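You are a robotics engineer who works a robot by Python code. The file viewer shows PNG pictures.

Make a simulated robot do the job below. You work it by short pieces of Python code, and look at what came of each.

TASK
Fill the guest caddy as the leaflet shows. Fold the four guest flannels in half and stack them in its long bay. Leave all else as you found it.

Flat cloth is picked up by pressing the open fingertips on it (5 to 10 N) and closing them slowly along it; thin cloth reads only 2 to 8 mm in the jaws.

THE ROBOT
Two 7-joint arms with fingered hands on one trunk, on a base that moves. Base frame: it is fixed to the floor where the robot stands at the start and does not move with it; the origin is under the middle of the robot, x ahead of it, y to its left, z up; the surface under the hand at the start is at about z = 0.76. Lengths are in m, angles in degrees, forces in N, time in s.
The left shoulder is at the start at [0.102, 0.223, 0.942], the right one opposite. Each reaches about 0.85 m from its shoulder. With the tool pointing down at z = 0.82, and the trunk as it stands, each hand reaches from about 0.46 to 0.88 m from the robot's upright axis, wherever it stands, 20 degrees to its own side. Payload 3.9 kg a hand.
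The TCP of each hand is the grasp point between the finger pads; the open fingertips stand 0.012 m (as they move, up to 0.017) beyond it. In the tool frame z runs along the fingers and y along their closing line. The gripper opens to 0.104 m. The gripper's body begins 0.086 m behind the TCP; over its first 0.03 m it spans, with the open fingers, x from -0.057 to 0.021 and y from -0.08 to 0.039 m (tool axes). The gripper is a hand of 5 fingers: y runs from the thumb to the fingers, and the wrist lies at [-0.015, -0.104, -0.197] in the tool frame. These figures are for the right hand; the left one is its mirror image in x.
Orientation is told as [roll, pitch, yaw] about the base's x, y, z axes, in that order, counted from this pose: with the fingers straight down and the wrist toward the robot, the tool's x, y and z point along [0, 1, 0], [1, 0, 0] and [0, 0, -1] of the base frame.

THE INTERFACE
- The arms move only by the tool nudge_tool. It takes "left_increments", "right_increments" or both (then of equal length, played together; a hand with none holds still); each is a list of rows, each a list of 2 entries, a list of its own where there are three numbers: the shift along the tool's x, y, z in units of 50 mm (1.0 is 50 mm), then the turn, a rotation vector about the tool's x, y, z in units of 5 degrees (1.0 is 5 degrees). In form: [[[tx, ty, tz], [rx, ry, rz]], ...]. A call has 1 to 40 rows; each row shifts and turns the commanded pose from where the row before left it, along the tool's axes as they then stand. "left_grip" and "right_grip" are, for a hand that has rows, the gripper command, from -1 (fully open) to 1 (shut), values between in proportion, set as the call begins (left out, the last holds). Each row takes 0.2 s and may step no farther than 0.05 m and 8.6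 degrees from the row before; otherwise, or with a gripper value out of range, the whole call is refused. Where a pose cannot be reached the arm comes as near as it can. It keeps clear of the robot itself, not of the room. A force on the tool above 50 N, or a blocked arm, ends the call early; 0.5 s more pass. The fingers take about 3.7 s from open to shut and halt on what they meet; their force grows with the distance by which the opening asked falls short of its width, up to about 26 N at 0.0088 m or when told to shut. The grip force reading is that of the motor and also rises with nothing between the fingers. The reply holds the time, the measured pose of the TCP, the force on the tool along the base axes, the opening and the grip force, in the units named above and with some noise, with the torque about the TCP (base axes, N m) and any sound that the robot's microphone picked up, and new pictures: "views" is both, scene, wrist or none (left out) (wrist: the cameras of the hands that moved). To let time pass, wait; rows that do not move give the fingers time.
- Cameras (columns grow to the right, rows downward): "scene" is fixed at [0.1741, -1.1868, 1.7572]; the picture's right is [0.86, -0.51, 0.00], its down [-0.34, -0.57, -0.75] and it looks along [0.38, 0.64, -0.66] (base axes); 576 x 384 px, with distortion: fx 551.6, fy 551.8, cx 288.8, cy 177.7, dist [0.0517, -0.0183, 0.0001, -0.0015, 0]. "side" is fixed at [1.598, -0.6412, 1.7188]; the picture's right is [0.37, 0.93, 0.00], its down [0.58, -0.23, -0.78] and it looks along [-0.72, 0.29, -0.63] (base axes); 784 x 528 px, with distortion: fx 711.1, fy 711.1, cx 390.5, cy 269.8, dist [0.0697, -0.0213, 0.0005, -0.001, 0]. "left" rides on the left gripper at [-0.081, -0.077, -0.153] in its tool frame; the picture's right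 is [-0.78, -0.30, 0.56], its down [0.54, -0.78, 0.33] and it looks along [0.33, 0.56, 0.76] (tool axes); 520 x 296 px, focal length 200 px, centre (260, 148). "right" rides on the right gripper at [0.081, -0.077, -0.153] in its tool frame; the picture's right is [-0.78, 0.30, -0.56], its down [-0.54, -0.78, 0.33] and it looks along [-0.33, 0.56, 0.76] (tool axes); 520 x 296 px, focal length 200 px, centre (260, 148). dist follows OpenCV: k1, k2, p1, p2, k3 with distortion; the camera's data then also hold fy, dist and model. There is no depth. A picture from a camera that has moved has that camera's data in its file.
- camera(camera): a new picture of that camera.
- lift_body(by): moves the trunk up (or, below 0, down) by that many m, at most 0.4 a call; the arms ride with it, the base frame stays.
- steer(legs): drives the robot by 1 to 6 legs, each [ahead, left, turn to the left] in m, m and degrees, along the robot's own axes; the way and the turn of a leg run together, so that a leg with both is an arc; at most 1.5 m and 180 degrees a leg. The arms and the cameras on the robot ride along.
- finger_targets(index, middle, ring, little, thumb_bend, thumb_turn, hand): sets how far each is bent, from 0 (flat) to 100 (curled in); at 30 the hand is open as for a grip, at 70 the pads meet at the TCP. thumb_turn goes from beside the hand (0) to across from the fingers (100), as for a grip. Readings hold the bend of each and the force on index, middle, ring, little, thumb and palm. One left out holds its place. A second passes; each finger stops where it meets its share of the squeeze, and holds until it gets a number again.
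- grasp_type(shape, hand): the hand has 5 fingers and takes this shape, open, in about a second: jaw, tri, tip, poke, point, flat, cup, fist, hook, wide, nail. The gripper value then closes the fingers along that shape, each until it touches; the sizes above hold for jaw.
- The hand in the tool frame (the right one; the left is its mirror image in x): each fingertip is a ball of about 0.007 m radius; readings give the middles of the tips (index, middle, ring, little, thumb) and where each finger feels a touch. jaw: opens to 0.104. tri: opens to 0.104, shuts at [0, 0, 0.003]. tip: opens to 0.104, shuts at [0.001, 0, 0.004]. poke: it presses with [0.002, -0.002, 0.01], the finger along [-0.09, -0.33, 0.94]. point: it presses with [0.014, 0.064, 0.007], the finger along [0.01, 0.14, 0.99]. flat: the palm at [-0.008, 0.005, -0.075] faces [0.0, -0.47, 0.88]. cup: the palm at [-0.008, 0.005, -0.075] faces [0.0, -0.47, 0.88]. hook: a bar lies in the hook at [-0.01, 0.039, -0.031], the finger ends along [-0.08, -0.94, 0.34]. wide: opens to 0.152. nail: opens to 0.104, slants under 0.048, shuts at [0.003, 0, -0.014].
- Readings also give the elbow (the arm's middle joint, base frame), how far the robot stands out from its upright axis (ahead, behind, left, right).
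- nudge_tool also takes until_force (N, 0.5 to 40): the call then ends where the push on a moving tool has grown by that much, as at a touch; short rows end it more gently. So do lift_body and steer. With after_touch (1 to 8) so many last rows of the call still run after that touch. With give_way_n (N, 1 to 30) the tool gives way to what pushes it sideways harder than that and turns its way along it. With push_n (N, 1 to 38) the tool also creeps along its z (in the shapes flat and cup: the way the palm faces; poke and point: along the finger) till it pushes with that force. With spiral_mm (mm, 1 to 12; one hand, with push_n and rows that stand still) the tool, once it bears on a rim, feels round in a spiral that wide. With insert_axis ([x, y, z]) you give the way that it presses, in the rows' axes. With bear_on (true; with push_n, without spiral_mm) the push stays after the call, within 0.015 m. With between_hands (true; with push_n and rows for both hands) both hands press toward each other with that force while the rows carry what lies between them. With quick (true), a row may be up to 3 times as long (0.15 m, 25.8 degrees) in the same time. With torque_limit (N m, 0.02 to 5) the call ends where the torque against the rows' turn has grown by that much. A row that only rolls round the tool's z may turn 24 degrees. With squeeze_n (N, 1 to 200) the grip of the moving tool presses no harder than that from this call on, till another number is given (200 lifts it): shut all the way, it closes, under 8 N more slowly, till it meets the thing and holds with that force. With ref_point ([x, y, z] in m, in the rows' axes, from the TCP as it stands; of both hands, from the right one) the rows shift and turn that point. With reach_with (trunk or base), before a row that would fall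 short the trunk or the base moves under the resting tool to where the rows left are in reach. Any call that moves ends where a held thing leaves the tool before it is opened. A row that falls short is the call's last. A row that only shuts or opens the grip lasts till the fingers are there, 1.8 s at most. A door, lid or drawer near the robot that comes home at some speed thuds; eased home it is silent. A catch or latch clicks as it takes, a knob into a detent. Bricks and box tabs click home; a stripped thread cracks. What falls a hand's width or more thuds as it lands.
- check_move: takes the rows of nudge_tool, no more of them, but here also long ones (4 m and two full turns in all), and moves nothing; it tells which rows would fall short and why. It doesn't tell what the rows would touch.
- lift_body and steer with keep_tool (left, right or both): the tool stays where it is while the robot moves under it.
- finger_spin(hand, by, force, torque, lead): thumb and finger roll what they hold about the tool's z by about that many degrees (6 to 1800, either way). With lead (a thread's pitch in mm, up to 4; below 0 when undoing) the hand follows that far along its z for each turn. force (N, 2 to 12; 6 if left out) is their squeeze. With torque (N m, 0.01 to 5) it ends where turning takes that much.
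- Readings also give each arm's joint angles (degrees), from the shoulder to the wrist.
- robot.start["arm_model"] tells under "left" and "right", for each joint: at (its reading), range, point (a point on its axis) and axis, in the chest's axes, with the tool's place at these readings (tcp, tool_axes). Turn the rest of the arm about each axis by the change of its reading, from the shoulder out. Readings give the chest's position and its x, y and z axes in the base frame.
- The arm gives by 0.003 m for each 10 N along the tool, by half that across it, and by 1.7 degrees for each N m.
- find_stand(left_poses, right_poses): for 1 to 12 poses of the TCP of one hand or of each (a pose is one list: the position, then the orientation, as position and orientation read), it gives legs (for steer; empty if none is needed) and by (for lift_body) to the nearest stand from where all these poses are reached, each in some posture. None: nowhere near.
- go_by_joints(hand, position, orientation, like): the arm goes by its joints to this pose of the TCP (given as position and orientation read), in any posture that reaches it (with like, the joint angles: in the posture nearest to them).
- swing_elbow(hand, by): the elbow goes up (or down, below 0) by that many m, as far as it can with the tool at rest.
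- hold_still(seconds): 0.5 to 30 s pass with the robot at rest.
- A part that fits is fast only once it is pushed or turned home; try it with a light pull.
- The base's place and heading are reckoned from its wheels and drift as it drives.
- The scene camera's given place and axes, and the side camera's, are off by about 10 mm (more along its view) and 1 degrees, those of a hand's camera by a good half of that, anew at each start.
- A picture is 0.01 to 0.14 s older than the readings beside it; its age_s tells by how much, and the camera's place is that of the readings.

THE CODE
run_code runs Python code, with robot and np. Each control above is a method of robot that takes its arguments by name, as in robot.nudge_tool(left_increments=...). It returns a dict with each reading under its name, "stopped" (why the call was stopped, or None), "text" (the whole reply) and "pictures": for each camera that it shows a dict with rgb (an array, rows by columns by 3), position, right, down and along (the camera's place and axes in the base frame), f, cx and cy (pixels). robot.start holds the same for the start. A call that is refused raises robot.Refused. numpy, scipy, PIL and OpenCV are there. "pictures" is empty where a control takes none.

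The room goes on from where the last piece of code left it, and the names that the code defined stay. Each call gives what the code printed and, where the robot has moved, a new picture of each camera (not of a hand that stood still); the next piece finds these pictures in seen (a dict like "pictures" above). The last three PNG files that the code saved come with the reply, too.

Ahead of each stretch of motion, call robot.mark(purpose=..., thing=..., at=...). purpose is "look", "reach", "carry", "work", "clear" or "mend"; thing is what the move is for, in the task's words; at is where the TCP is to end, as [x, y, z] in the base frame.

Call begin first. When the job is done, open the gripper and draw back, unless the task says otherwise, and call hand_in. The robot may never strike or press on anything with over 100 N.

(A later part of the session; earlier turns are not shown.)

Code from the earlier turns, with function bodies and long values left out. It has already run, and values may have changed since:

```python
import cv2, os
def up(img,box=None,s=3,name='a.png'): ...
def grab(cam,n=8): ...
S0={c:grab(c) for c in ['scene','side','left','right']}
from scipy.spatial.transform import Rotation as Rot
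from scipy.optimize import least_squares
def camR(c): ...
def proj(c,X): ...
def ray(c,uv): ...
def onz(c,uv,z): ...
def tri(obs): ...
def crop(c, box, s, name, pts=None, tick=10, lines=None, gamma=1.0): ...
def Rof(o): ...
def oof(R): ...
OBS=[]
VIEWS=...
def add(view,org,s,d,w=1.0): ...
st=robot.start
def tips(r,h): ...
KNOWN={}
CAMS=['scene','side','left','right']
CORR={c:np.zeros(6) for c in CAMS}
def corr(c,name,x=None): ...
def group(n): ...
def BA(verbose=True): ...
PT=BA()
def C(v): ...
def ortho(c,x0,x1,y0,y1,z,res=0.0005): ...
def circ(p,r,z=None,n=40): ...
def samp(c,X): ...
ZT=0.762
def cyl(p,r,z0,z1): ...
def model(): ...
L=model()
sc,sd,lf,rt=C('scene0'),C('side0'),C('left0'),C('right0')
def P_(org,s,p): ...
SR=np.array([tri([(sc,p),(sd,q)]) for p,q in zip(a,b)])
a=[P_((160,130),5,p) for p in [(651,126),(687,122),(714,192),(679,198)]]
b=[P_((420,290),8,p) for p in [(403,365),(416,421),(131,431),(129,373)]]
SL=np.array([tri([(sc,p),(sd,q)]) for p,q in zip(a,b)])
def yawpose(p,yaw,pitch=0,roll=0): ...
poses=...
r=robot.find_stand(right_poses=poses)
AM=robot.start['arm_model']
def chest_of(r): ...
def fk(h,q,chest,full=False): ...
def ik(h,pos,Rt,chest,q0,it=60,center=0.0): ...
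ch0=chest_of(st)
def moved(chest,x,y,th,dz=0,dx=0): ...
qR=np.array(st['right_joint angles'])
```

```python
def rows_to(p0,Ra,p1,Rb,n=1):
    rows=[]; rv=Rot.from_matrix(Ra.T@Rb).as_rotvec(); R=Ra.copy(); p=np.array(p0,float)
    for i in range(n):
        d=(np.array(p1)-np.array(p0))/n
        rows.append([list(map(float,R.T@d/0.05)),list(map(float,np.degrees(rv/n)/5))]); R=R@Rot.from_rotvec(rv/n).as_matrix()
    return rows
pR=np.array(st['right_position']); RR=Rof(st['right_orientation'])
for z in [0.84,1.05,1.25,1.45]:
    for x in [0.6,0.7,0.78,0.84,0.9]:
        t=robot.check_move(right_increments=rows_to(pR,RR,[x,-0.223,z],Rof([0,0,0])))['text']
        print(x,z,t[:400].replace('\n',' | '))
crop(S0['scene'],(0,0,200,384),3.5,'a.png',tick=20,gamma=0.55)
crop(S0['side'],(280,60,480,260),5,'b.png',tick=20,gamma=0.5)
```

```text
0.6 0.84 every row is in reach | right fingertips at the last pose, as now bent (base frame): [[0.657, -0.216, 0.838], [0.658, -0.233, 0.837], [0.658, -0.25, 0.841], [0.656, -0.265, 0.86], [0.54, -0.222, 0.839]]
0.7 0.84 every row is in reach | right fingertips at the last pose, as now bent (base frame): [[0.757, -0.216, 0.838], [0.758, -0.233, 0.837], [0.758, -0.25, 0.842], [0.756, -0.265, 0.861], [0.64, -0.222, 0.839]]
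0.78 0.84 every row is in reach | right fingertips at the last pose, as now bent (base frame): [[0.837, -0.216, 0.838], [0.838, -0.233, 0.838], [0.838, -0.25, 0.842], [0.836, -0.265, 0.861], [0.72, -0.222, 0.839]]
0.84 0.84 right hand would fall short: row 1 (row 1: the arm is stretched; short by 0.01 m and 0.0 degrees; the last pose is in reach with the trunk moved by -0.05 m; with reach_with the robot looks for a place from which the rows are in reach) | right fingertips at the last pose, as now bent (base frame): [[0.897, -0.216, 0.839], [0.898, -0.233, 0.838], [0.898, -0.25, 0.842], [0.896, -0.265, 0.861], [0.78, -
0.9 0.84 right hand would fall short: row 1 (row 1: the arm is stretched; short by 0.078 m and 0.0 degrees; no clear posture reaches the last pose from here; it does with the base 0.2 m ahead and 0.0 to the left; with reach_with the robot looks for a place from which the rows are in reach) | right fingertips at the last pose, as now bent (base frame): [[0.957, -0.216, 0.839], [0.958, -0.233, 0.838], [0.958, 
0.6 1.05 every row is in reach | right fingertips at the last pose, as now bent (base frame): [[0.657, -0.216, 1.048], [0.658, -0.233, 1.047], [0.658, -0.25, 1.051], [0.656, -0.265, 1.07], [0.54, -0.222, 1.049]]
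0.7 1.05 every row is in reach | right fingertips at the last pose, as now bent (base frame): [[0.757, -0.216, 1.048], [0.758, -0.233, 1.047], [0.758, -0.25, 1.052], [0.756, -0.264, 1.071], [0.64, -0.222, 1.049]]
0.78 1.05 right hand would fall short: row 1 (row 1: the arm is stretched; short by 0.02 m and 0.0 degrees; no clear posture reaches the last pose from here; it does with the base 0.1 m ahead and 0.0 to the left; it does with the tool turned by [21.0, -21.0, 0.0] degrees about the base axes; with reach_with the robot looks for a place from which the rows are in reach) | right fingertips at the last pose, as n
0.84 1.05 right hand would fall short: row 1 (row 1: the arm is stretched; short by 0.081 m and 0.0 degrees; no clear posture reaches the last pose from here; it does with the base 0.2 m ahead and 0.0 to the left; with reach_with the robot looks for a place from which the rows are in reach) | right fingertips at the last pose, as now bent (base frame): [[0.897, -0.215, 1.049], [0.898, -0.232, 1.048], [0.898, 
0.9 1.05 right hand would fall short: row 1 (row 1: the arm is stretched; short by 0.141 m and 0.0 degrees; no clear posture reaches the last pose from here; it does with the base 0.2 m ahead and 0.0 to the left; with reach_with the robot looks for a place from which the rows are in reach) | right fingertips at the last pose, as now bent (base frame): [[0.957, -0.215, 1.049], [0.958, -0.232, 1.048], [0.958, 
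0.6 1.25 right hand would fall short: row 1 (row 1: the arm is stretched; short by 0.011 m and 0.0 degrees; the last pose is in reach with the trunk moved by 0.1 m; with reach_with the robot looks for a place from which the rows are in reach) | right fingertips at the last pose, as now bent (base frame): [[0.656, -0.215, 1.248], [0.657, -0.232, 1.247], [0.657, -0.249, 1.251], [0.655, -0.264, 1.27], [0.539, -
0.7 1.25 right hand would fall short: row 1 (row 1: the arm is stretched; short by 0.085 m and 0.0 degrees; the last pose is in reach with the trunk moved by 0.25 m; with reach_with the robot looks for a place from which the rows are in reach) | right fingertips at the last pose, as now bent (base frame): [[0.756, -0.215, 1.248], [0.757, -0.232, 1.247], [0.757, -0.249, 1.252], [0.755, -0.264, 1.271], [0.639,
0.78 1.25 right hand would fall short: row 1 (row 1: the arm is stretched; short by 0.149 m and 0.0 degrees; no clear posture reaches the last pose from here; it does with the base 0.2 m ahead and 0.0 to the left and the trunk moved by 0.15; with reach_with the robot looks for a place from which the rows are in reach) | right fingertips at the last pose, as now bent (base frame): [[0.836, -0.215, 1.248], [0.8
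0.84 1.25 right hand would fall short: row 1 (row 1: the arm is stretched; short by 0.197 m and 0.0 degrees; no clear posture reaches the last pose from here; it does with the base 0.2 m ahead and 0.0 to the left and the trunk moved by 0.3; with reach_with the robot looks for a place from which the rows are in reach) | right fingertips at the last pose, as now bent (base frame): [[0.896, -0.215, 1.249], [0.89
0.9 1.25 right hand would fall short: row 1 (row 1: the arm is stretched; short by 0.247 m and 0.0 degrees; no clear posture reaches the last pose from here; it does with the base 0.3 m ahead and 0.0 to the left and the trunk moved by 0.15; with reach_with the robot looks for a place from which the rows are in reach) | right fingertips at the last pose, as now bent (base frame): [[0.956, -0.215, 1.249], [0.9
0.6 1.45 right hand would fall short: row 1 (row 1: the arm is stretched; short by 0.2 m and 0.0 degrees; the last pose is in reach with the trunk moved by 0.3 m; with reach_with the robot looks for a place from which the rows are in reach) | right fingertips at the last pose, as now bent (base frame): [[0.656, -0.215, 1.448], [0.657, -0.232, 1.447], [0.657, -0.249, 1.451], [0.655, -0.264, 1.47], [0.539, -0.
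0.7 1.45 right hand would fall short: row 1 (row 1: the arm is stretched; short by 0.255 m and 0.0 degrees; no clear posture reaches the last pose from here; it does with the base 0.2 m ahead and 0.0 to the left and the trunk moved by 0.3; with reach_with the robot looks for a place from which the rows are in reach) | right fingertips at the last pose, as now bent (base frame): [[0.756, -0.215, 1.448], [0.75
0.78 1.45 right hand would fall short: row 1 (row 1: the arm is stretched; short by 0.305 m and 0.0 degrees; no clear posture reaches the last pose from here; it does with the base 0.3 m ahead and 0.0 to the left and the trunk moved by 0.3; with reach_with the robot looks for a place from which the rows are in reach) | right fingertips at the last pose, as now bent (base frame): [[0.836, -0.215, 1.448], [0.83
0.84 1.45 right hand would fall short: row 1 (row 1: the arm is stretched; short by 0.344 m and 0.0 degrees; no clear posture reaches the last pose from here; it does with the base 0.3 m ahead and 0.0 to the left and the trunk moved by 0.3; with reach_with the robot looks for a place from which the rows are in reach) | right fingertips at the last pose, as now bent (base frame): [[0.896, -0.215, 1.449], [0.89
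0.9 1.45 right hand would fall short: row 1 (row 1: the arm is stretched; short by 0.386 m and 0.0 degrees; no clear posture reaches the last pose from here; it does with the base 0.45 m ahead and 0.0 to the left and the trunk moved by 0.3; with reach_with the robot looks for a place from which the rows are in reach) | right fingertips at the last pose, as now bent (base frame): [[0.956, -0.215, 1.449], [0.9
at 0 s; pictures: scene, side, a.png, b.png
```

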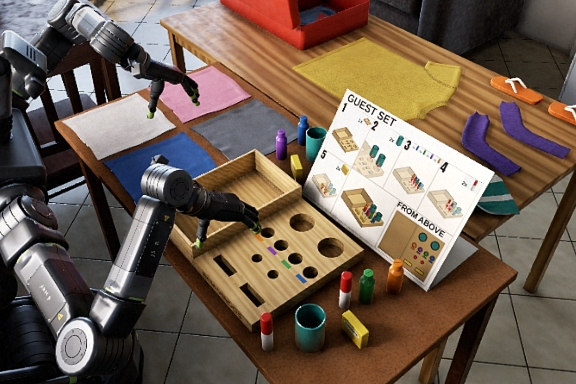

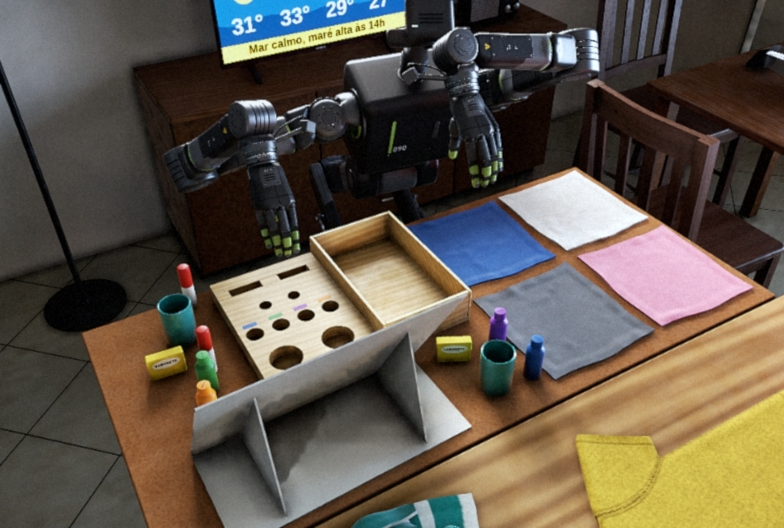

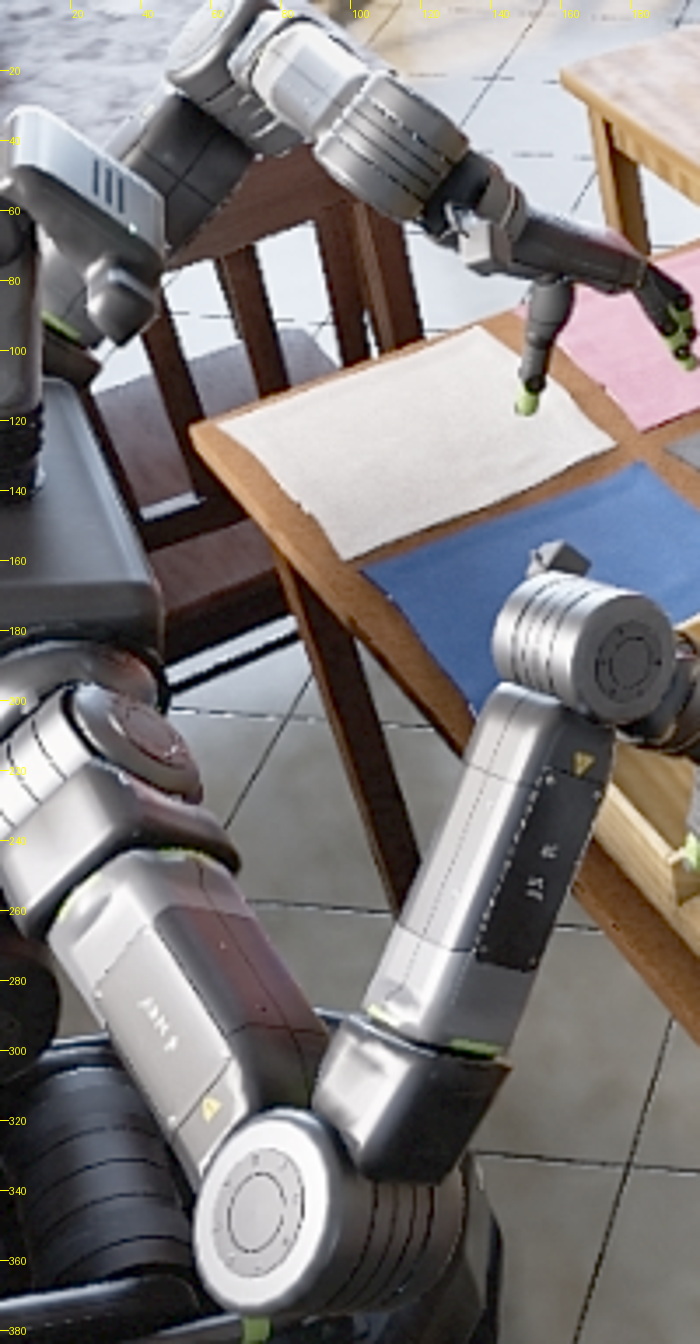

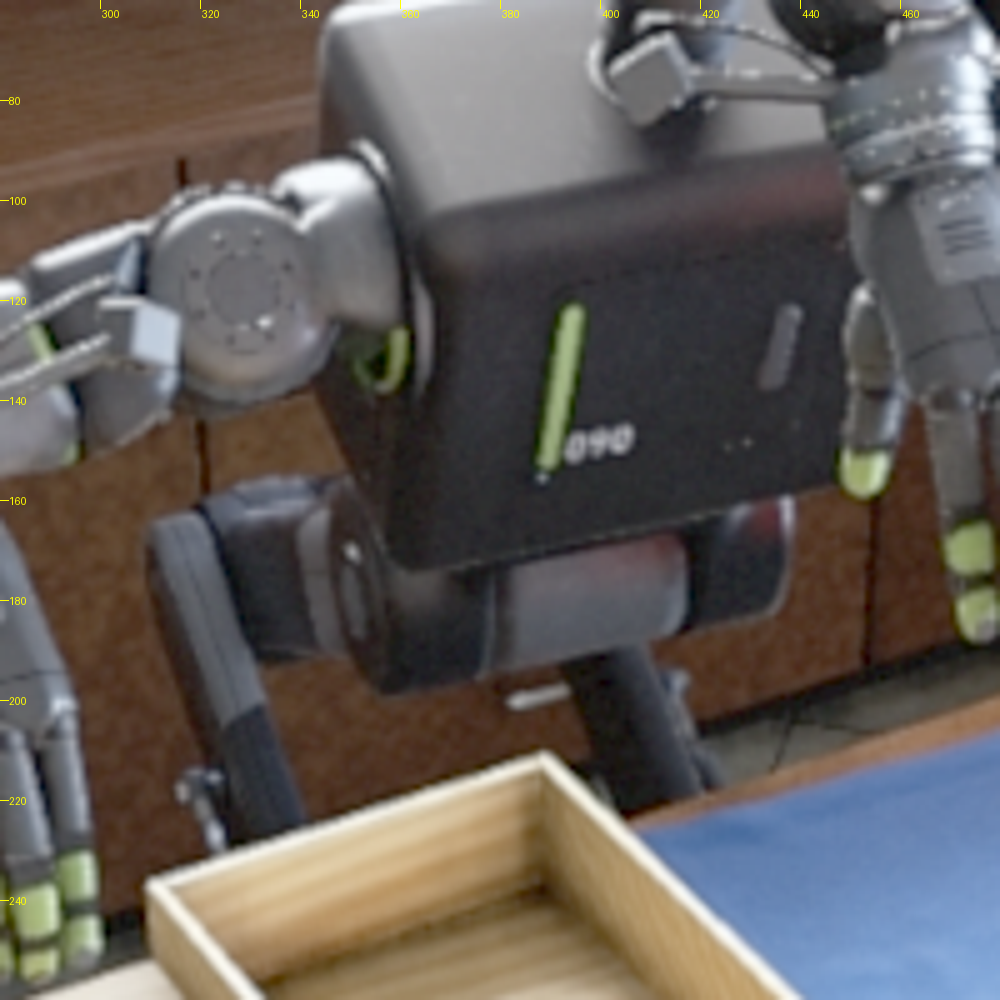

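```python
def ony(c,uv,y):
    v=ray(c,uv); return c['position']+v*(y-c['position'][1])/v[1]
print('thigh',ony(sd,(316,168),-0.14),ony(sd,(335,222),-0.14),'chest low',ony(sd,(361,174),-0.14),'chest top',ony(sd,(367,108),-0.14))
print('lamp',onz(sd,(85,305),0),'sideboard',onz(sd,(203,276),0))
def show(r,keys=('position','orientation','contact_force','opening','finger forces','joint angles','elbow'),hands=('left','right')):
    print('t',r['clock'],'stopped',r['stopped'],'base',r['robot x, y, heading'],'chest',r['chest position'])
    for h in hands:
        print(' ',h,'; '.join('%s %s'%(k,r.get(h+'_'+k)) for k in keys))
robot.mark(purpose='reach',thing='cups',at=[0.525,-0.652,0.835])
r=robot.lift_body(by=0.22); LAST=r
print(r['text'])
```

```text
thigh [-0.3389 -0.14    0.5524] [-0.1601 -0.14    0.4577] chest low [ 0.1099 -0.14    0.7796] chest top [ 0.1708 -0.14    0.9879]
lamp [-0.6318 -0.9595  0.    ] sideboard [-0.6413 -0.5382  0.    ]
clock: 3.4
left_position: [0.502, -0.0519, 1.2096]
left_orientation: [0.0, 0.1, -0.1]
left_contact_force: [-0.3, 0.1, -0.2]
left_torque: [-0.03, -0.05, 0.0]
left_opening: 0.1036
left_finger_force: 0.0
left_shape: jaw
left_bend: [30.0, 30.0, 30.0, 30.0, 30.0, 97.0]
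left_finger forces: [0.0, 0.0, 0.0, 0.0, 0.1, 0.1]
left_fingertips: [[-0.0053, 0.0579, 0.0021], [0.0111, 0.0592, 0.0038], [0.0283, 0.0593, 0.0002], [0.0429, 0.0576, -0.0193], [-0.0007, -0.0591, 0.0014]]
left_joint angles: [103.4, 3.9, -64.3, 80.8, 60.0, -106.9, 66.5]
left_elbow: [0.338, 0.227, 1.265]
right_position: [0.4588, -0.4194, 1.1202]
right_orientation: [0.0, 0.0, -0.1]
right_contact_force: [0.5, -0.1, -0.3]
right_torque: [0.02, 0.05, 0.02]
right_opening: 0.1036
right_finger_force: 0.1
right_shape: jaw
right_bend: [30.0, 30.0, 30.0, 30.0, 30.0, 97.0]
right_finger forces: [0.1, 0.0, 0.0, 0.0, 0.0, 0.1]
right_fingertips: [[0.0054, 0.0579, 0.003], [-0.0109, 0.059, 0.0039], [-0.0282, 0.0593, -0.0003], [-0.0435, 0.0567, -0.0183], [-0.0006, -0.0594, 0.0021]]
right_joint angles: [55.4, 66.7, -17.4, 105.3, 68.5, -96.4, 20.9]
right_elbow: [0.138, -0.522, 1.125]
trunk travel left (down, up): [-0.304, 0.087]
robot x, y, heading: [-0.0011, -0.0016, 0.2]
stands out: [0.58, 0.36, 0.3, 0.6]
chest position: [-0.02, -0.0027, 1.1901]
chest axes: [[0.9995, 0.0001, -0.0302], [0.0, 1.0, 0.0023], [0.0302, -0.0023, 0.9995]]
at 3 s; pictures: scene, right, left, side
```

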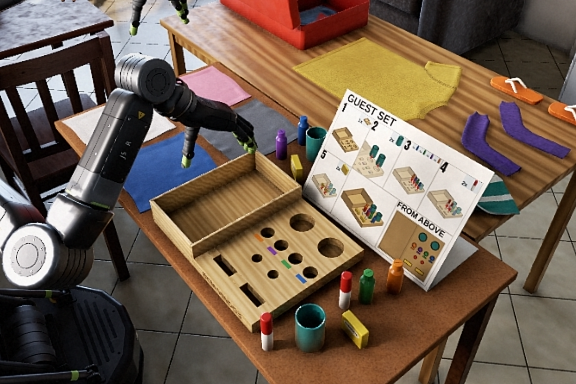

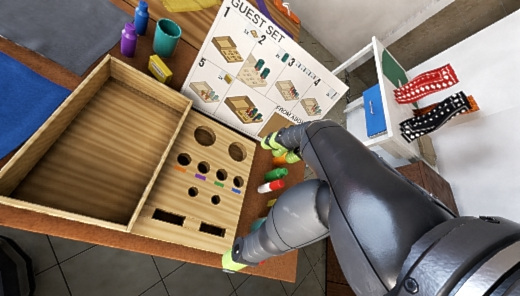

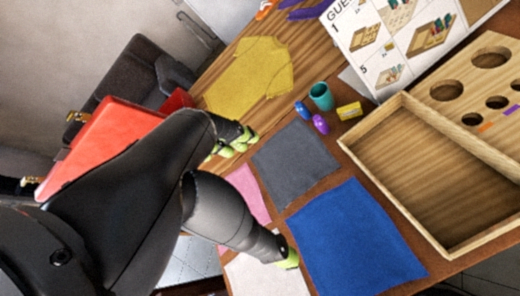

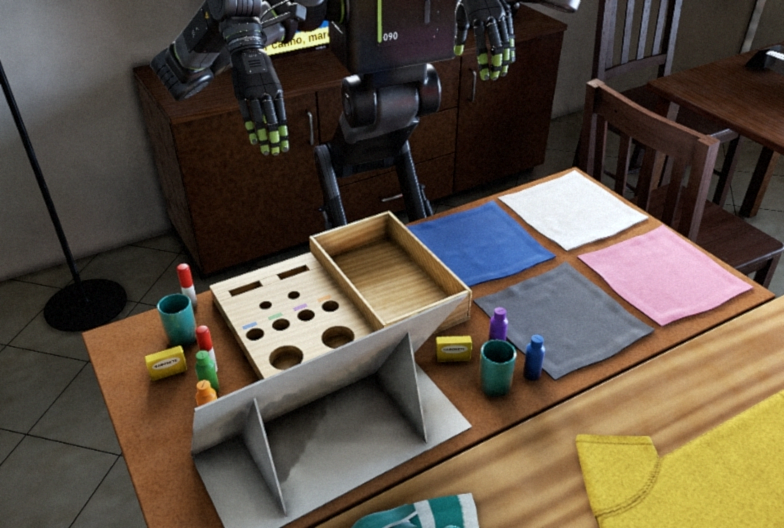

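```python
S1={c:grab(c,6) for c in ['scene','side','left','right']}
for c in CAMS: VIEWS[c+'1']=(c,S1[c])
def pts_in(v,names): return [proj(C(v),PT[n])[0] for n in names]
crop(C('right1'),(90,0,330,260),5,'a.png',tick=20)
crop(C('left1'),(230,40,520,296),4.8,'b.png',tick=20)
crop(C('scene1'),(40,50,300,270),5,'c.png',tick=20)
for v,org,s in [('right1',(90,0),5),('left1',(230,40),4.8)]:
    print(v,{n:tuple(np.round((proj(C(v),PT[n])[0]-org)*s).astype(int).tolist()) for n in PT if n[0] in 'hbcof'})
```

```text
right1 {'bfl': (80, 272), 'bfr': (509, 505), 'bnl': (-598, 993), 'bnr': (191, 1167), 'cfr': (827, 726), 'cnr': (697, 1284), 'fBfl': (-990, 24), 'fBfr': (-99, 460), 'fBnl': (-2511, 575), 'fGfl': (-358, -274), 'fGfr': (214, 93), 'fGnl': (-923, -24), 'fGnr': (-60, 384), 'fPfl': (-1303, -901), 'fPfr': (-419, -309), 'fPnl': (-2808, -953), 'fPnr': (-1089, -96), 'fWfl': (-3152, -935), 'fWfr': (-1169, -49), 'fWnl': (-9951, -942), 'fWnr': (-2774, 548), 'hB': (738, 912), 'hCL': (570, 682), 'hCR': (734, 762), 'hG': (654, 878), 'hO': (465, 801), 'hP': (563, 841), 'hSL': (510, 964), 'hSR': (624, 1003), 'oB': (259, 20), 'oCL': (392, 141), 'oCR': (929, 1147), 'oG': (972, 859), 'oO': (1006, 776), 'oP': (196, 129), 'oS1': (857, 1298), 'oS2': (951, 919)}
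left1 {'bfl': (512, 484), 'bfr': (818, 241), 'bnl': (1053, 1060), 'bnr': (1637, 757), 'cfr': (1242, -42), 'cnr': (2406, 338), 'fBfl': (258, 870), 'fBfr': (594, 653), 'fBnl': (470, 1334), 'fGfl': (91, 571), 'fGfr': (320, 366), 'fGnl': (233, 836), 'fGnr': (534, 608), 'fPfl': (-120, 747), 'fPfr': (75, 588), 'fPnl': (-50, 1037), 'fPnr': (198, 867), 'fWfl': (-31, 1090), 'fWfr': (222, 901), 'fWnl': (101, 1551), 'fWnr': (447, 1361), 'hB': (1534, 129), 'hCL': (1034, 245), 'hCR': (1246, 88), 'hG': (1401, 220), 'hO': (1159, 385), 'hP': (1276, 305), 'hSL': (1450, 406), 'hSR': (1617, 302), 'oB': (323, 305), 'oCL': (424, 242), 'oCR': (2519, -128), 'oG': (1733, -266), 'oO': (1562, -337), 'oP': (413, 372), 'oS1': (2978, 50), 'oS2': (1888, -226)}
at 3 s; pictures: a.png, b.png, c.png
```

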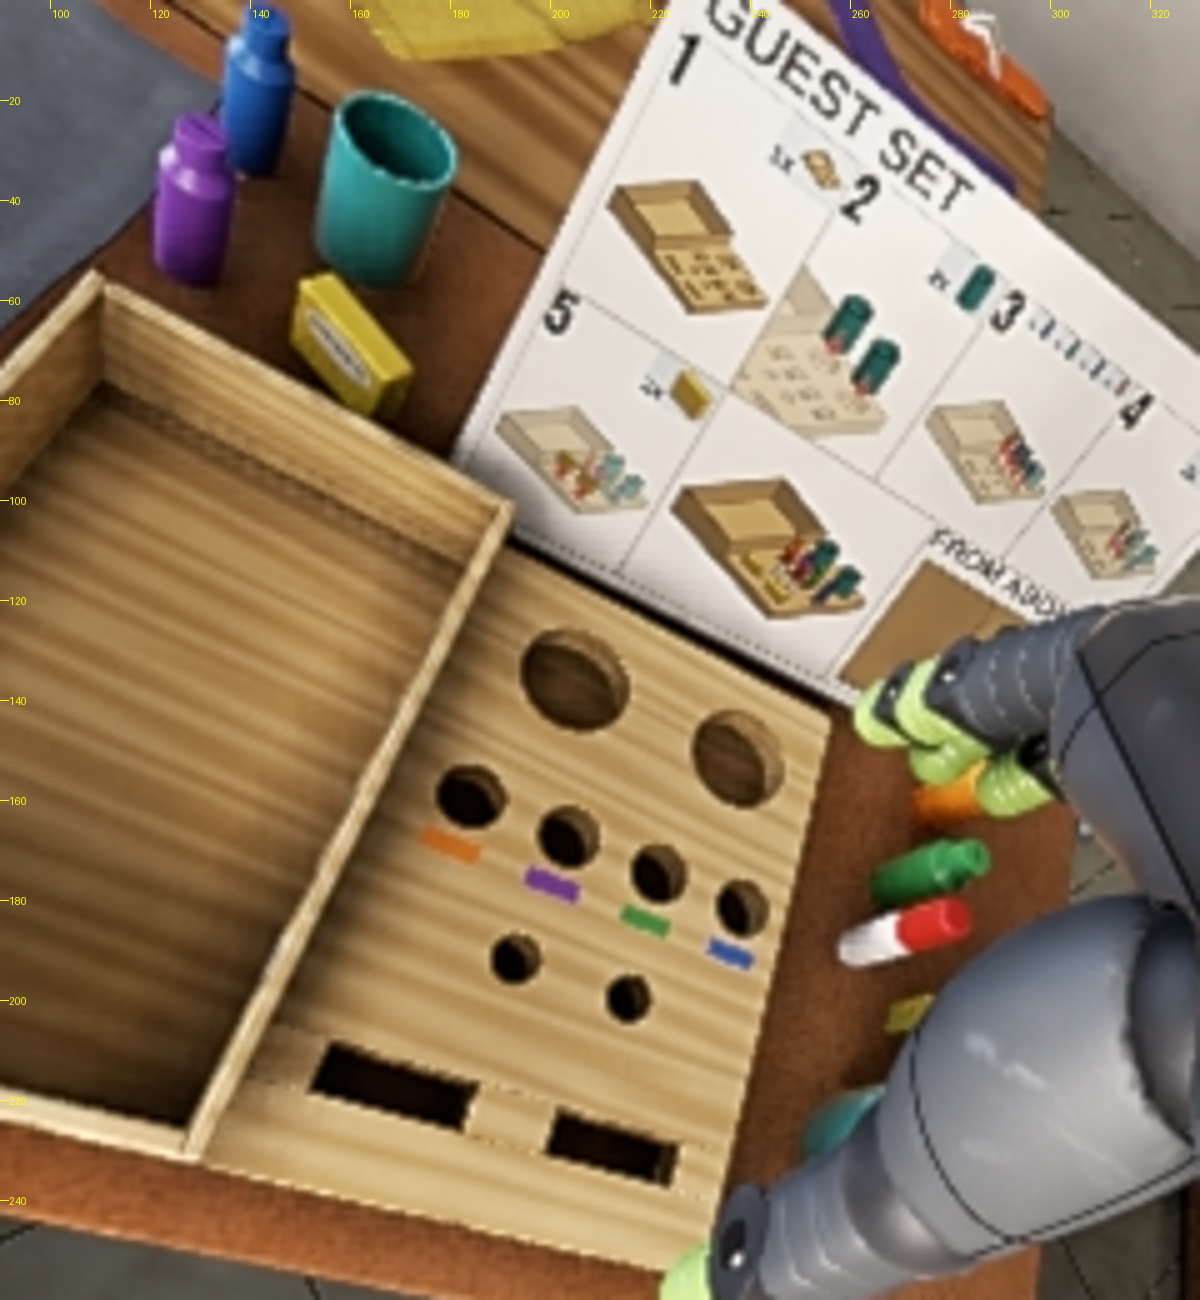

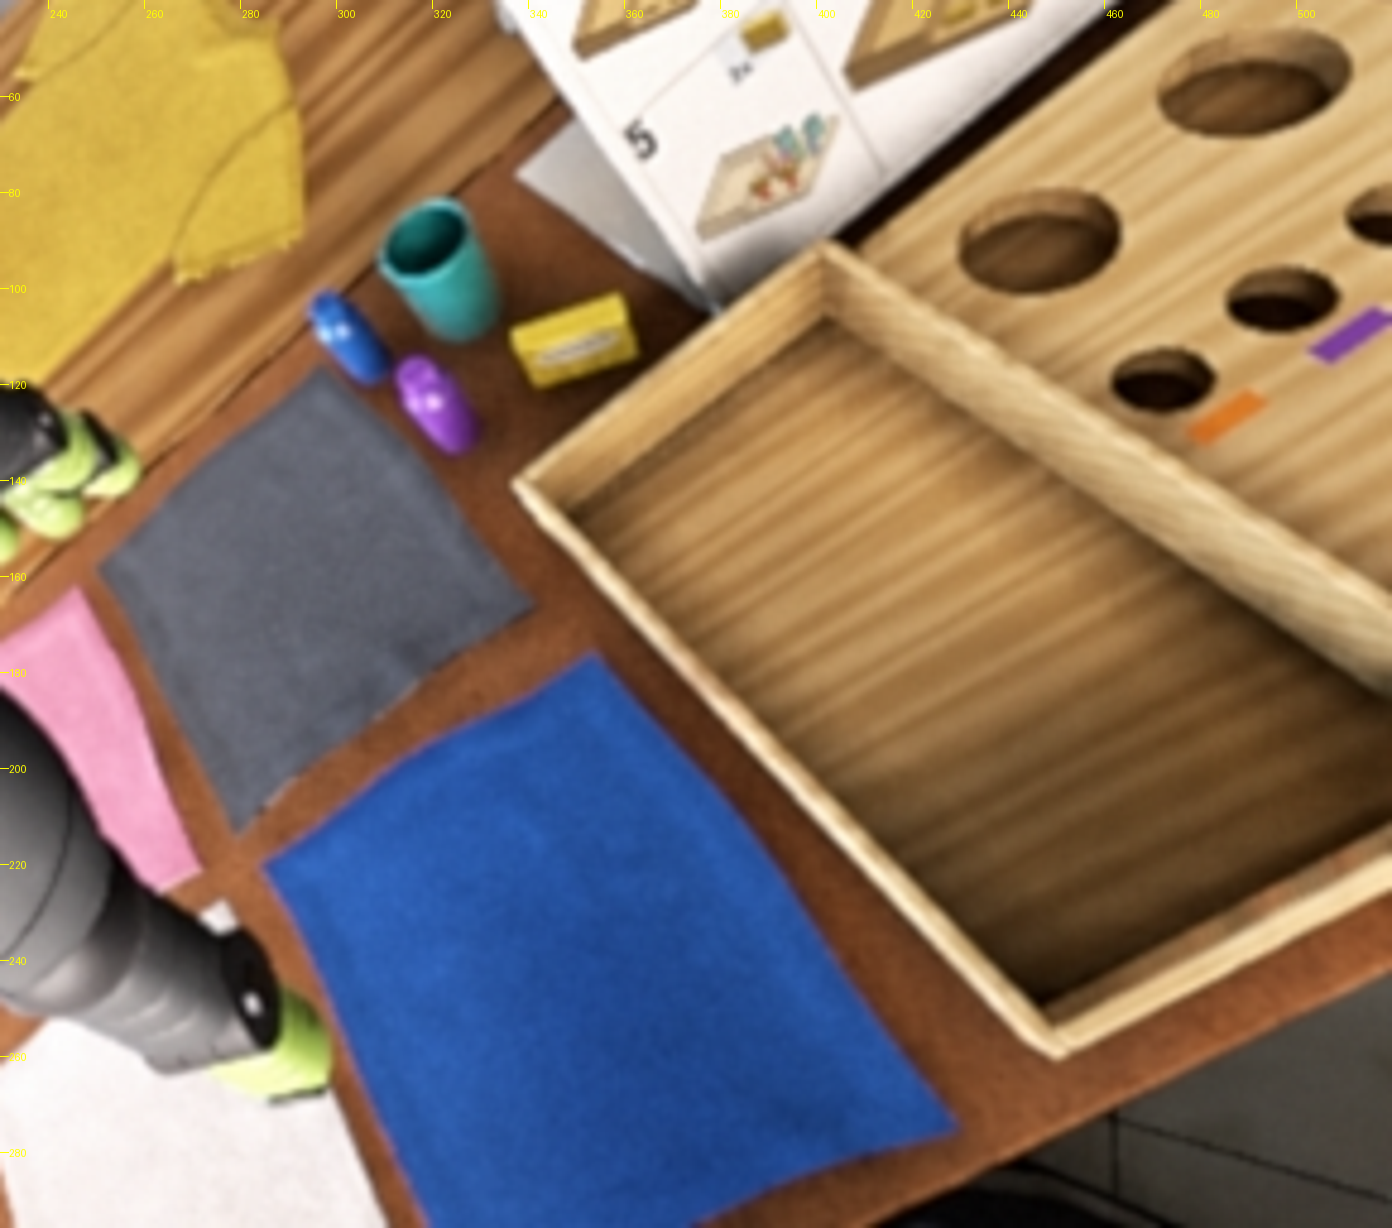

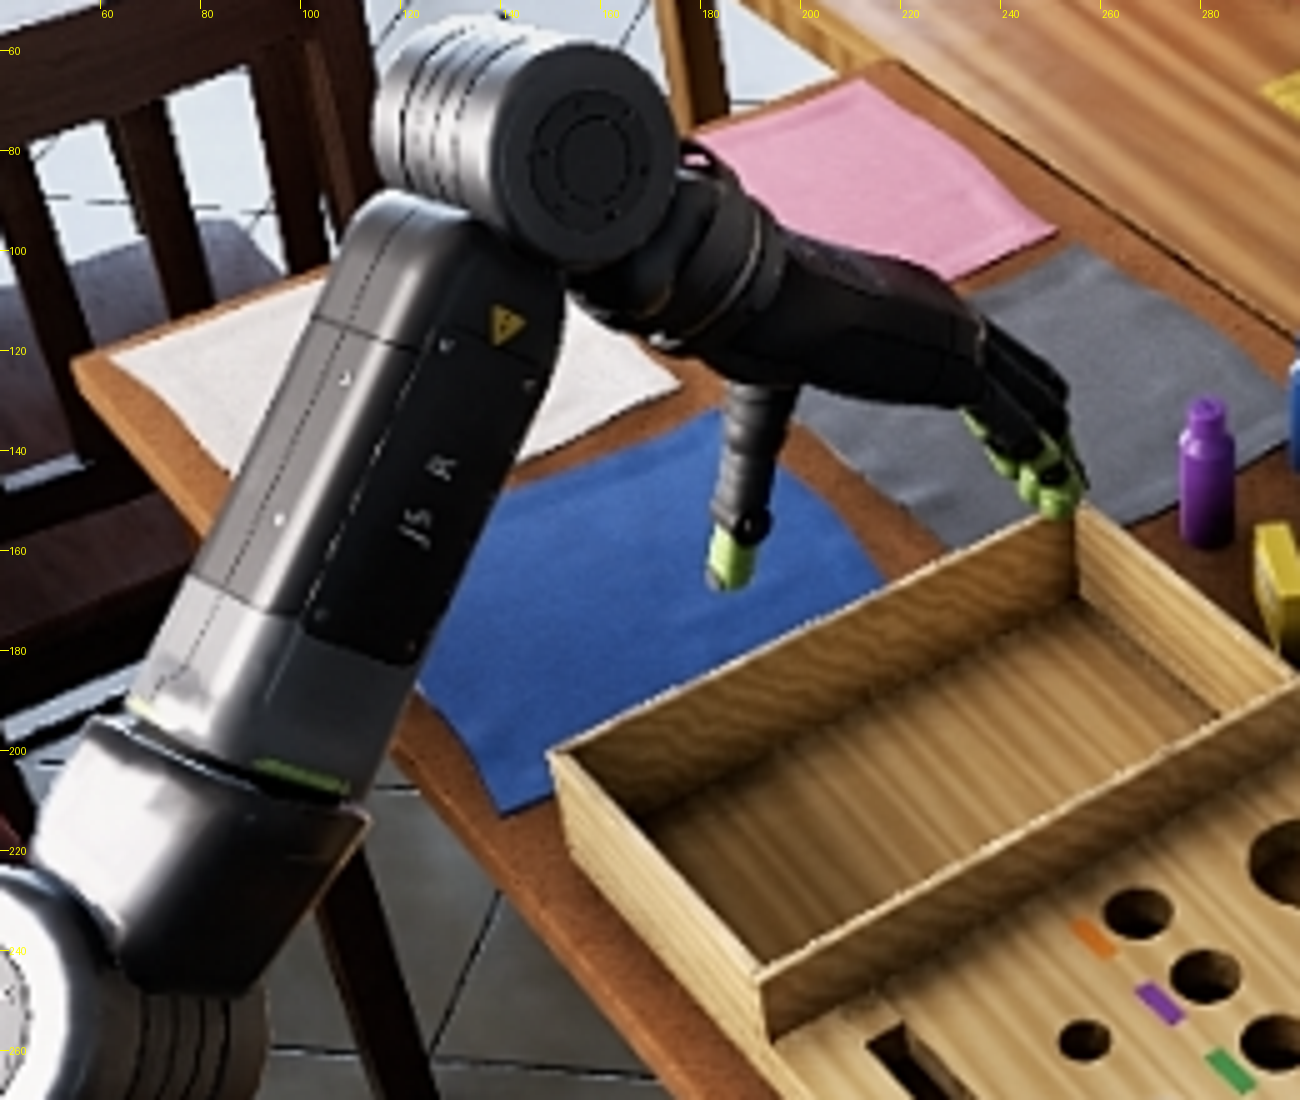

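```python
def grab(cam,n=6):
    ps=[robot.camera(camera=cam)['pictures'][cam] for i in range(n)]
    p=dict(ps[-1]); p['rgb']=np.clip(np.mean([q['rgb'].astype(float) for q in ps],0)+0.5,0,255).astype(np.uint8)
    for k in ['position','right','down','along']: p[k]=np.mean([q[k] for q in ps],0)
    p['sd']=np.std([q['position'] for q in ps],0)
    return p
print(grab('right')['sd'])
add('right1',(90,0),5,dict(hCL=(574,680),hCR=(738,760),hO=(471,796),hP=(568,836),hG=(659,873),hB=(742,908),hSL=(515,959),hSR=(628,998),tO=(450,845),tP=(552,885),tG=(645,921),tB=(731,954),
  sLfl=(332,1040),sLfr=(480,1082),sLnr=(468,1131),sLnl=(308,1091),sRfl=(557,1107),sRfr=(679,1143),sRnr=(673,1187),sRnl=(545,1152),cfr=(831,719),bfl=(95,271),bfr=(514,505),bnr=(198,1162),oCL=(396,140),oP=(200,128),oG=(974,857),oS2=(954,917)))
add('left1',(230,40),4.8,dict(hCL=(1040,241),hCR=(1254,83),hO=(1163,380),hP=(1282,299),tO=(1227,417),bfl=(511,482),bfr=(825,238),bnl=(1058,1060),fBfl=(261,864),fBfr=(596,650),fBnr=(959,1130),fGfl=(96,569),fGfr=(322,364),fGnl=(236,835),fGnr=(536,605),fPfr=(79,586),fPnr=(202,873),oCL=(426,238),oP=(416,371),oB=(326,304)))
add('scene1',(40,50),5,dict(fBnr=(500,815),bnl=(549,752),bnr=(759,974)))
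VSTAND={}  # view -> stand id
STAND={0:np.zeros(3)}  # true = Rz(th)*(told-pivot)+pivot+(dx,dy)
PIV=np.array([0.55,-0.4,0])
def standT(s):
    Rz=Rot.from_euler('z',s[2]).as_matrix(); return Rz,PIV-Rz@PIV+np.array([s[0],s[1],0])
def applyS(c,s):
    Rz,t=standT(s); d=dict(c); d['position']=Rz@c['position']+t
    for k in ['right','down','along']: d[k]=Rz@c[k]
    return d
VN={}
def C(v):
    n,c=VIEWS[v]; c=corr(c,n,CORR[n]+VN.get(v,0))
    return applyS(c,STAND[VSTAND.get(v,0)]) if n in('left','right') else c
KSTAND={}
def BA(verbose=True):
    names=sorted({o[1] for o in OBS if o[1] not in KNOWN})
    X0=[]
    for n in names:
        if n in PT: X0.append(PT[n]); continue
        ob=[(C(v),uv) for v,k,uv,w in OBS if k==n]
        X0.append(tri(ob) if len(ob)>1 else onz(*ob[0],0.765))
    G=['deck','rim','flan']; used={o[0] for o in OBS}
    wv=[v for v in VIEWS if VIEWS[v][0] in('left','right') and v in used]; sts=[s for s in STAND if s!=0]
    n0=27+6*len(wv); n1=n0+3*len(sts)
    x0=np.r_[np.concatenate([CORR[c] for c in CAMS]),0.795,0.836,0.766,np.concatenate([VN.get(v,np.zeros(6)) for v in wv]),np.ravel([STAND[s] for s in sts]),np.ravel(X0)]
    idx={n:i for i,n in enumerate(names)}
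    byv={v:[o for o in OBS if o[0]==v] for v in used}
    gi=[(idx[n],G.index(group(n))) for n in names if group(n)]
    def f(x,det=False):
        X=x[n1:].reshape(-1,3); res=[]; D=[]
        SS={0:np.zeros(3)}; SS.update({s:x[n0+3*i:n0+3*i+3] for i,s in enumerate(sts)})
        for v,ob in byv.items():
            n,c=VIEWS[v]; xc=x[6*CAMS.index(n):6*CAMS.index(n)+6]
            if v in wv: c=applyS(corr(c,n,xc+x[27+6*wv.index(v):33+6*wv.index(v)]),SS[VSTAND.get(v,0)])
            else: c=corr(c,n,xc)
            def gp(k):
                if k in KNOWN:
                    Rz,t=standT(SS[KSTAND.get(k,0)]); return Rz@KNOWN[k]+t
                return X[idx[k]]
            E=proj(c,[gp(o[1]) for o in ob])-np.array([o[2] for o in ob])
            res+=list((E*np.array([o[3] for o in ob])[:,None]/0.35).ravel())
            if det: D+=[(v,o[1],e) for o,e in zip(ob,E)]
        for i,c in enumerate(CAMS):
            sp,sr=(0.008,0.012) if i<2 else (0.004,0.007)
            res+=list(x[6*i:6*i+3]/np.array([sp,sp,sp*1.5]))+list(x[6*i+3:6*i+6]/sr)
        res+=list((x[27:n0].reshape(-1,6)/np.array([.0005]*3+[.0012]*3)).ravel())
        res+=list((x[n0:n1].reshape(-1,3)/np.array([.02,.02,.03])).ravel())
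        for i,g in gi: res.append((X[i,2]-x[24+g])/(0.0002 if g!=2 else 0.001))
        return D if det else np.array(res)
    s=least_squares(f,x0,loss='soft_l1',x_scale=0.001,max_nfev=25)
    for i,c in enumerate(CAMS): CORR[c]=s.x[6*i:6*i+6]
    for i,v in enumerate(wv): VN[v]=s.x[27+6*i:33+6*i]
    for i,k in enumerate(sts): STAND[k]=s.x[n0+3*i:n0+3*i+3]
    for n,i in idx.items(): PT[n]=s.x[n1+3*i:n1+3+3*i]
    if verbose:
        for c in CAMS: print(c,np.round(CORR[c][:3]*1000,1),np.round(np.degrees(CORR[c][3:]),2))
        print('z',s.x[24:27],'stands',STAND)
        for v in wv: print(v,np.round(VN[v][:3]*1000,1),np.round(np.degrees(VN[v][3:]),2))
        D=f(s.x,True); print('rms',np.sqrt(np.mean([e@e for _,_,e in D])))
        print([(v,k,np.round(e,1).tolist()) for v,k,e in D if np.linalg.norm(e)>0.9])
BA()
for k,v in PT.items():
    if k[0] in 'hob': print(k,v)
```

```text
[0. 0. 0.]
scene [-5.  -2.5  4.1] [-0.42  0.38 -0.19]
side [-0.   1.4 -0.8] [-0.22  0.5   0.05]
left [-3.1 -2.7  3.2] [ 0.33  0.45 -0.01]
right [ 3.5 -7.  -4.2] [-0.19 -0.26  0.11]
z [0.7955 0.8365 0.7667] stands {0: array([0., 0., 0.])}
left0 [-0.  -0.1 -0.1] [-0.03 -0.04  0.02]
right0 [ 0.2 -0.2  0.4] [-0.04 -0.05  0.01]
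left1 [-0.   0.1  0.1] [ 0.04  0.05 -0.02]
right1 [-0.1  0.2 -0.4] [ 0.03  0.04 -0.  ]
rms 0.5256235515458412
[('left0', 'kl4', [-1.3, -4.1]), ('scene0', 'kr4', [0.0, 1.0]), ('right0', 'kr4', [0.6, -1.2]), ('right0', 'kr0', [-1.5, 1.2]), ('right1', 'sLnr', [-0.9, 0.2]), ('right1', 'bfl', [-1.3, -0.0]), ('left1', 'fPnr', [-0.2, -1.3]), ('scene1', 'bnr', [-0.2, 1.8]), ('side0', 'kr3', [0.9, 0.7])]
bfl [ 0.686  -0.1183  0.8365]
bfr [ 0.714  -0.3097  0.8364]
bnl [ 0.3711 -0.1652  0.8365]
bnr [ 0.4    -0.3569  0.8365]
hB [ 0.6056 -0.5262  0.7955]
hCL [ 0.6705 -0.3853  0.7954]
hCR [ 0.6855 -0.4883  0.7954]
hG [ 0.598  -0.4746  0.7955]
hO [ 0.5829 -0.3719  0.7955]
hP [ 0.5904 -0.4232  0.7955]
hSL [ 0.5237 -0.429   0.7955]
hSR [ 0.5325 -0.4881  0.7955]
oB [ 0.8609 -0.0818  0.854 ]
oCL [ 0.8597 -0.156   0.8475]
oCR [ 0.525  -0.6523  0.8463]
oG [ 0.6834 -0.6274  0.8527]
oO [ 0.7516 -0.6368  0.852 ]
oP [ 0.7749 -0.1066  0.8545]
oS1 [ 0.4452 -0.6202  0.8651]
oS2 [ 0.6341 -0.6161  0.8652]
at 3 s; pictures: none, as the robot has not moved
```

```python
TH=8.3; RT=Rot.from_euler('z',TH,degrees=True).as_matrix()
def W(u,v,z=0): return RT@np.array([u,v,z],float)
def UV(p): return RT.T@np.array(p,float)
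PT['soapR']=SR.mean(0); PT['soapL']=SL.mean(0)
PT['slotL']=np.mean([PT['sL'+k] for k in ['fl','fr','nl','nr']],0); PT['slotR']=np.mean([PT['sR'+k] for k in ['fl','fr','nl','nr']],0)
def at(n,z): return np.array([PT[n][0],PT[n][1],z])
jobs={'left':[('oCL',.83,0),('oCL',.93,0),('hCL',.835,-25),('hCL',.93,-25),('oB',.845,0),('oB',.94,0),('oP',.845,0),('hP',.85,-30),('hB',.85,-35),('hB',.96,-35),('soapL',.80,-17.7),('slotL',.81,8.3),('slotL',.9,8.3)],
 'right':[('oCR',.83,8),('oCR',.93,8),('hCR',.835,20),('oO',.845,30),('oG',.845,45),('hO',.85,35),('hO',.96,35),('oS1',.85,30),('oS1',.95,30),('oS2',.85,8),('hSL',.855,30),('hSR',.855,30),('hSR',.96,30),('soapR',.8,4),('slotR',.81,8.3),('slotR',.9,8.3),('slotL',.81,8.3)]}
ch1=chest_of(LAST)
def rel(p,yaw,b):
    Rz=Rot.from_euler('z',b[2],degrees=True).as_matrix(); return Rz.T@(p-np.array([b[0],b[1],0])),yaw-b[2]
def evalstand(u,v,hd,chk=False):
    b=W(u,v); b=[b[0],b[1],hd]
    for h in jobs:
        out=[]
        for n,z,yaw in jobs[h]:
            p,y=rel(at(n,z),yaw,b); R=Rof([0,0,y])
            q,e=ik(h,p,R,ch1,LAST[h+'_joint angles']); pts=fk(h,q,ch1,True)[2]
            s='%s@%.2f d%.2f%s'%(n,z,np.linalg.norm(pts[5]-pts[1]),'' if e<1e-3 else ' FAIL')
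            if chk:
                t=robot.check_move(**{h+'_increments':rows_to(LAST[h+'_position'],Rof(LAST[h+'_orientation']),p,R)})['text']
                if not t.startswith('every'): s+=' ['+t.split('|')[0].split('\n')[0][30:170]+']'
            out.append(s)
        print(h,' | '.join(out))
for u,v,hd in [(0.14,-0.40,8.3),(0.13,-0.36,8.3)]:
    print(u,v,hd); evalstand(u,v,hd,True)
```

```text
0.14 -0.4 8.3
left oCL@0.83 d0.60 | oCL@0.93 d0.58 | hCL@0.83 d0.46 | hCL@0.93 d0.44 | oB@0.84 d0.60 | oB@0.94 d0.58 | oP@0.84 d0.51 | hP@0.85 d0.41 | hB@0.85 d0.48 | hB@0.96 d0.46 | soapL@0.80 d0.53 | slotL@0.81 d0.36 | slotL@0.90 d0.32
right oCR@0.83 d0.26 | oCR@0.93 d0.24 FAIL [ow 1 (row 1: joint 4 at its end (1 is at the shoulder); short by 0.051 m and 0.0 degrees; the last pose is in reach with the trunk moved by ] | hCR@0.83 d0.38 | oO@0.84 d0.46 | oG@0.84 d0.42 | hO@0.85 d0.33 | hO@0.96 d0.30 | oS1@0.85 d0.24 FAIL [ow 1 (row 1: joint 4 at its end (1 is at the shoulder); short by 0.136 m and 7.0 degrees; the last pose is in reach with the trunk moved by ] | oS1@0.95 d0.24 FAIL [ow 1 (row 1: joint 4 at its end (1 is at the shoulder); short by 0.12 m and 7.0 degrees; the last pose is in reach with the trunk moved by -] | oS2@0.85 d0.32 | hSL@0.85 d0.26 | hSR@0.85 d0.25 | hSR@0.96 d0.24 FAIL [ow 1 (row 1: joint 4 at its end (1 is at the shoulder); short by 0.071 m and 4.0 degrees; the last pose is in reach with the trunk moved by ] | soapR@0.80 d0.34 | slotR@0.81 d0.24 FAIL [ow 1 (row 1: joint 4 at its end (1 is at the shoulder); short by 0.199 m and 0.0 degrees; the last pose is in reach with the trunk moved by ] | slotR@0.90 d0.24 FAIL [ow 1 (row 1: joint 4 at its end (1 is at the shoulder); short by 0.179 m and 0.0 degrees; the last pose is in reach with the trunk moved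 by ] | slotL@0.81 d0.26 [ow 1 (row 1: joint 4 at its end (1 is at the shoulder); short by 0.256 m and 0.0 degrees; another posture of the arm reaches the last pose; ]
0.13 -0.36 8.3
left oCL@0.83 d0.61 | oCL@0.93 d0.59 | hCL@0.83 d0.49 | hCL@0.93 d0.47 | oB@0.84 d0.61 | oB@0.94 d0.59 | oP@0.84 d0.53 | hP@0.85 d0.44 | hB@0.85 d0.52 | hB@0.96 d0.50 | soapL@0.80 d0.54 | slotL@0.81 d0.39 | slotL@0.90 d0.36
right oCR@0.83 d0.28 | oCR@0.93 d0.24 FAIL | hCR@0.83 d0.40 | oO@0.84 d0.48 | oG@0.84 d0.44 | hO@0.85 d0.33 | hO@0.96 d0.30 | oS1@0.85 d0.24 FAIL [ow 1 (row 1: joint 4 at its end (1 is at the shoulder); short by 0.047 m and 3.0 degrees; the last pose is in reach with the trunk moved by ] | oS1@0.95 d0.24 FAIL [ow 1 (row 1: joint 4 at its end (1 is at the shoulder); short by 0.079 m and 5.0 degrees; the last pose is in reach with the trunk moved by ] | oS2@0.85 d0.35 | hSL@0.85 d0.26 | hSR@0.85 d0.26 | hSR@0.96 d0.24 FAIL [ow 1 (row 1: joint 4 at its end (1 is at the shoulder); short by 0.033 m and 2.0 degrees; the last pose is in reach with the trunk moved by ] | soapR@0.80 d0.37 | slotR@0.81 d0.24 FAIL [ow 1 (row 1: joint 4 at its end (1 is at the shoulder); short by 0.159 m and 0.0 degrees; the last pose is in reach with the trunk moved by ] | slotR@0.90 d0.24 FAIL [ow 1 (row 1: joint 4 at its end (1 is at the shoulder); short by 0.148 m and 0.0 degrees; the last pose is in reach with the trunk moved by ] | slotL@0.81 d0.25 [ow 1 (row 1: joint 4 at its end (1 is at the shoulder); short by 0.221 m and 0.0 degrees; another posture of the arm reaches the last pose; ]
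at 3 s; pictures: scene, side
```

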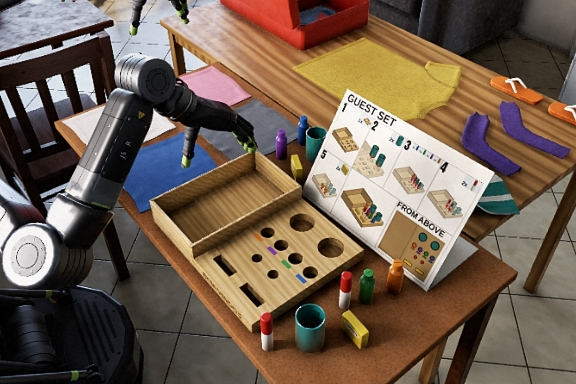

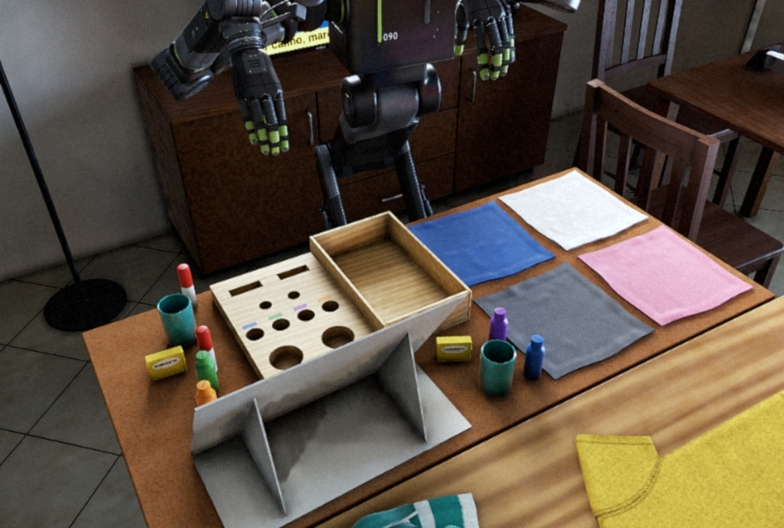

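```python
def wrist(h,p,yaw):
    return p+Rof([0,0,yaw])@np.array([-0.015 if h=='right' else 0.015,-0.104,-0.197])
best=[]
for u in np.arange(0.0,0.17,0.01):
  for v in np.arange(-0.5,-0.15,0.01):
    for hd in np.arange(-40,15,3):
        b=W(u,v); Rz=Rot.from_euler('z',hd,degrees=True).as_matrix(); m=1
        if not 'WR' in globals(): WR={h:np.array([wrist(h,at(n,z),y) for n,z,y in jobs[h]]) for h in jobs}
        for h,sg in(('left',1),('right',-1)):
            w=(WR[h]-b)@Rz; d=np.linalg.norm(w-np.array([0.018,sg*0.223,1.19]),axis=1)
            m=min(m,(d-0.245).min(),(0.628-d).min()*1.5)
        best.append((m,u,v,hd))
best.sort(reverse=True)
for b in best[:8]: print(np.round(b,3))
for b in [x for x in best if x[3]>-15][:3]: print(np.round(b,3))
evalstand(*best[0][1:],True)
```

```text
[  0.041   0.09   -0.38  -16.   ]
[  0.04   0.08  -0.37 -13.  ]
[  0.038   0.07   -0.37  -10.   ]
[  0.038   0.1    -0.38  -19.   ]
[  0.038   0.07   -0.36  -10.   ]
[  0.038   0.08   -0.38  -13.   ]
[  0.038   0.07   -0.4   -13.   ]
[  0.037   0.08   -0.4   -16.   ]
[  0.04   0.08  -0.37 -13.  ]
[  0.038   0.07   -0.37  -10.   ]
[  0.038   0.07   -0.36  -10.   ]
left oCL@0.83 d0.56 | oCL@0.93 d0.54 | hCL@0.83 d0.43 | hCL@0.93 d0.40 | oB@0.84 d0.56 | oB@0.94 d0.54 | oP@0.84 d0.48 | hP@0.85 d0.38 | hB@0.85 d0.45 | hB@0.96 d0.43 | soapL@0.80 d0.49 | slotL@0.81 d0.34 | slotL@0.90 d0.30
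right oCR@0.83 d0.38 | oCR@0.93 d0.34 | hCR@0.83 d0.52 | oO@0.84 d0.60 | oG@0.84 d0.56 | hO@0.85 d0.45 | hO@0.96 d0.43 | oS1@0.85 d0.32 | oS1@0.95 d0.29 | oS2@0.85 d0.46 | hSL@0.85 d0.38 | hSR@0.85 d0.38 | hSR@0.96 d0.35 | soapR@0.80 d0.47 | slotR@0.81 d0.33 | slotR@0.90 d0.29 | slotL@0.81 d0.34
at 3 s; pictures: scene, side
```

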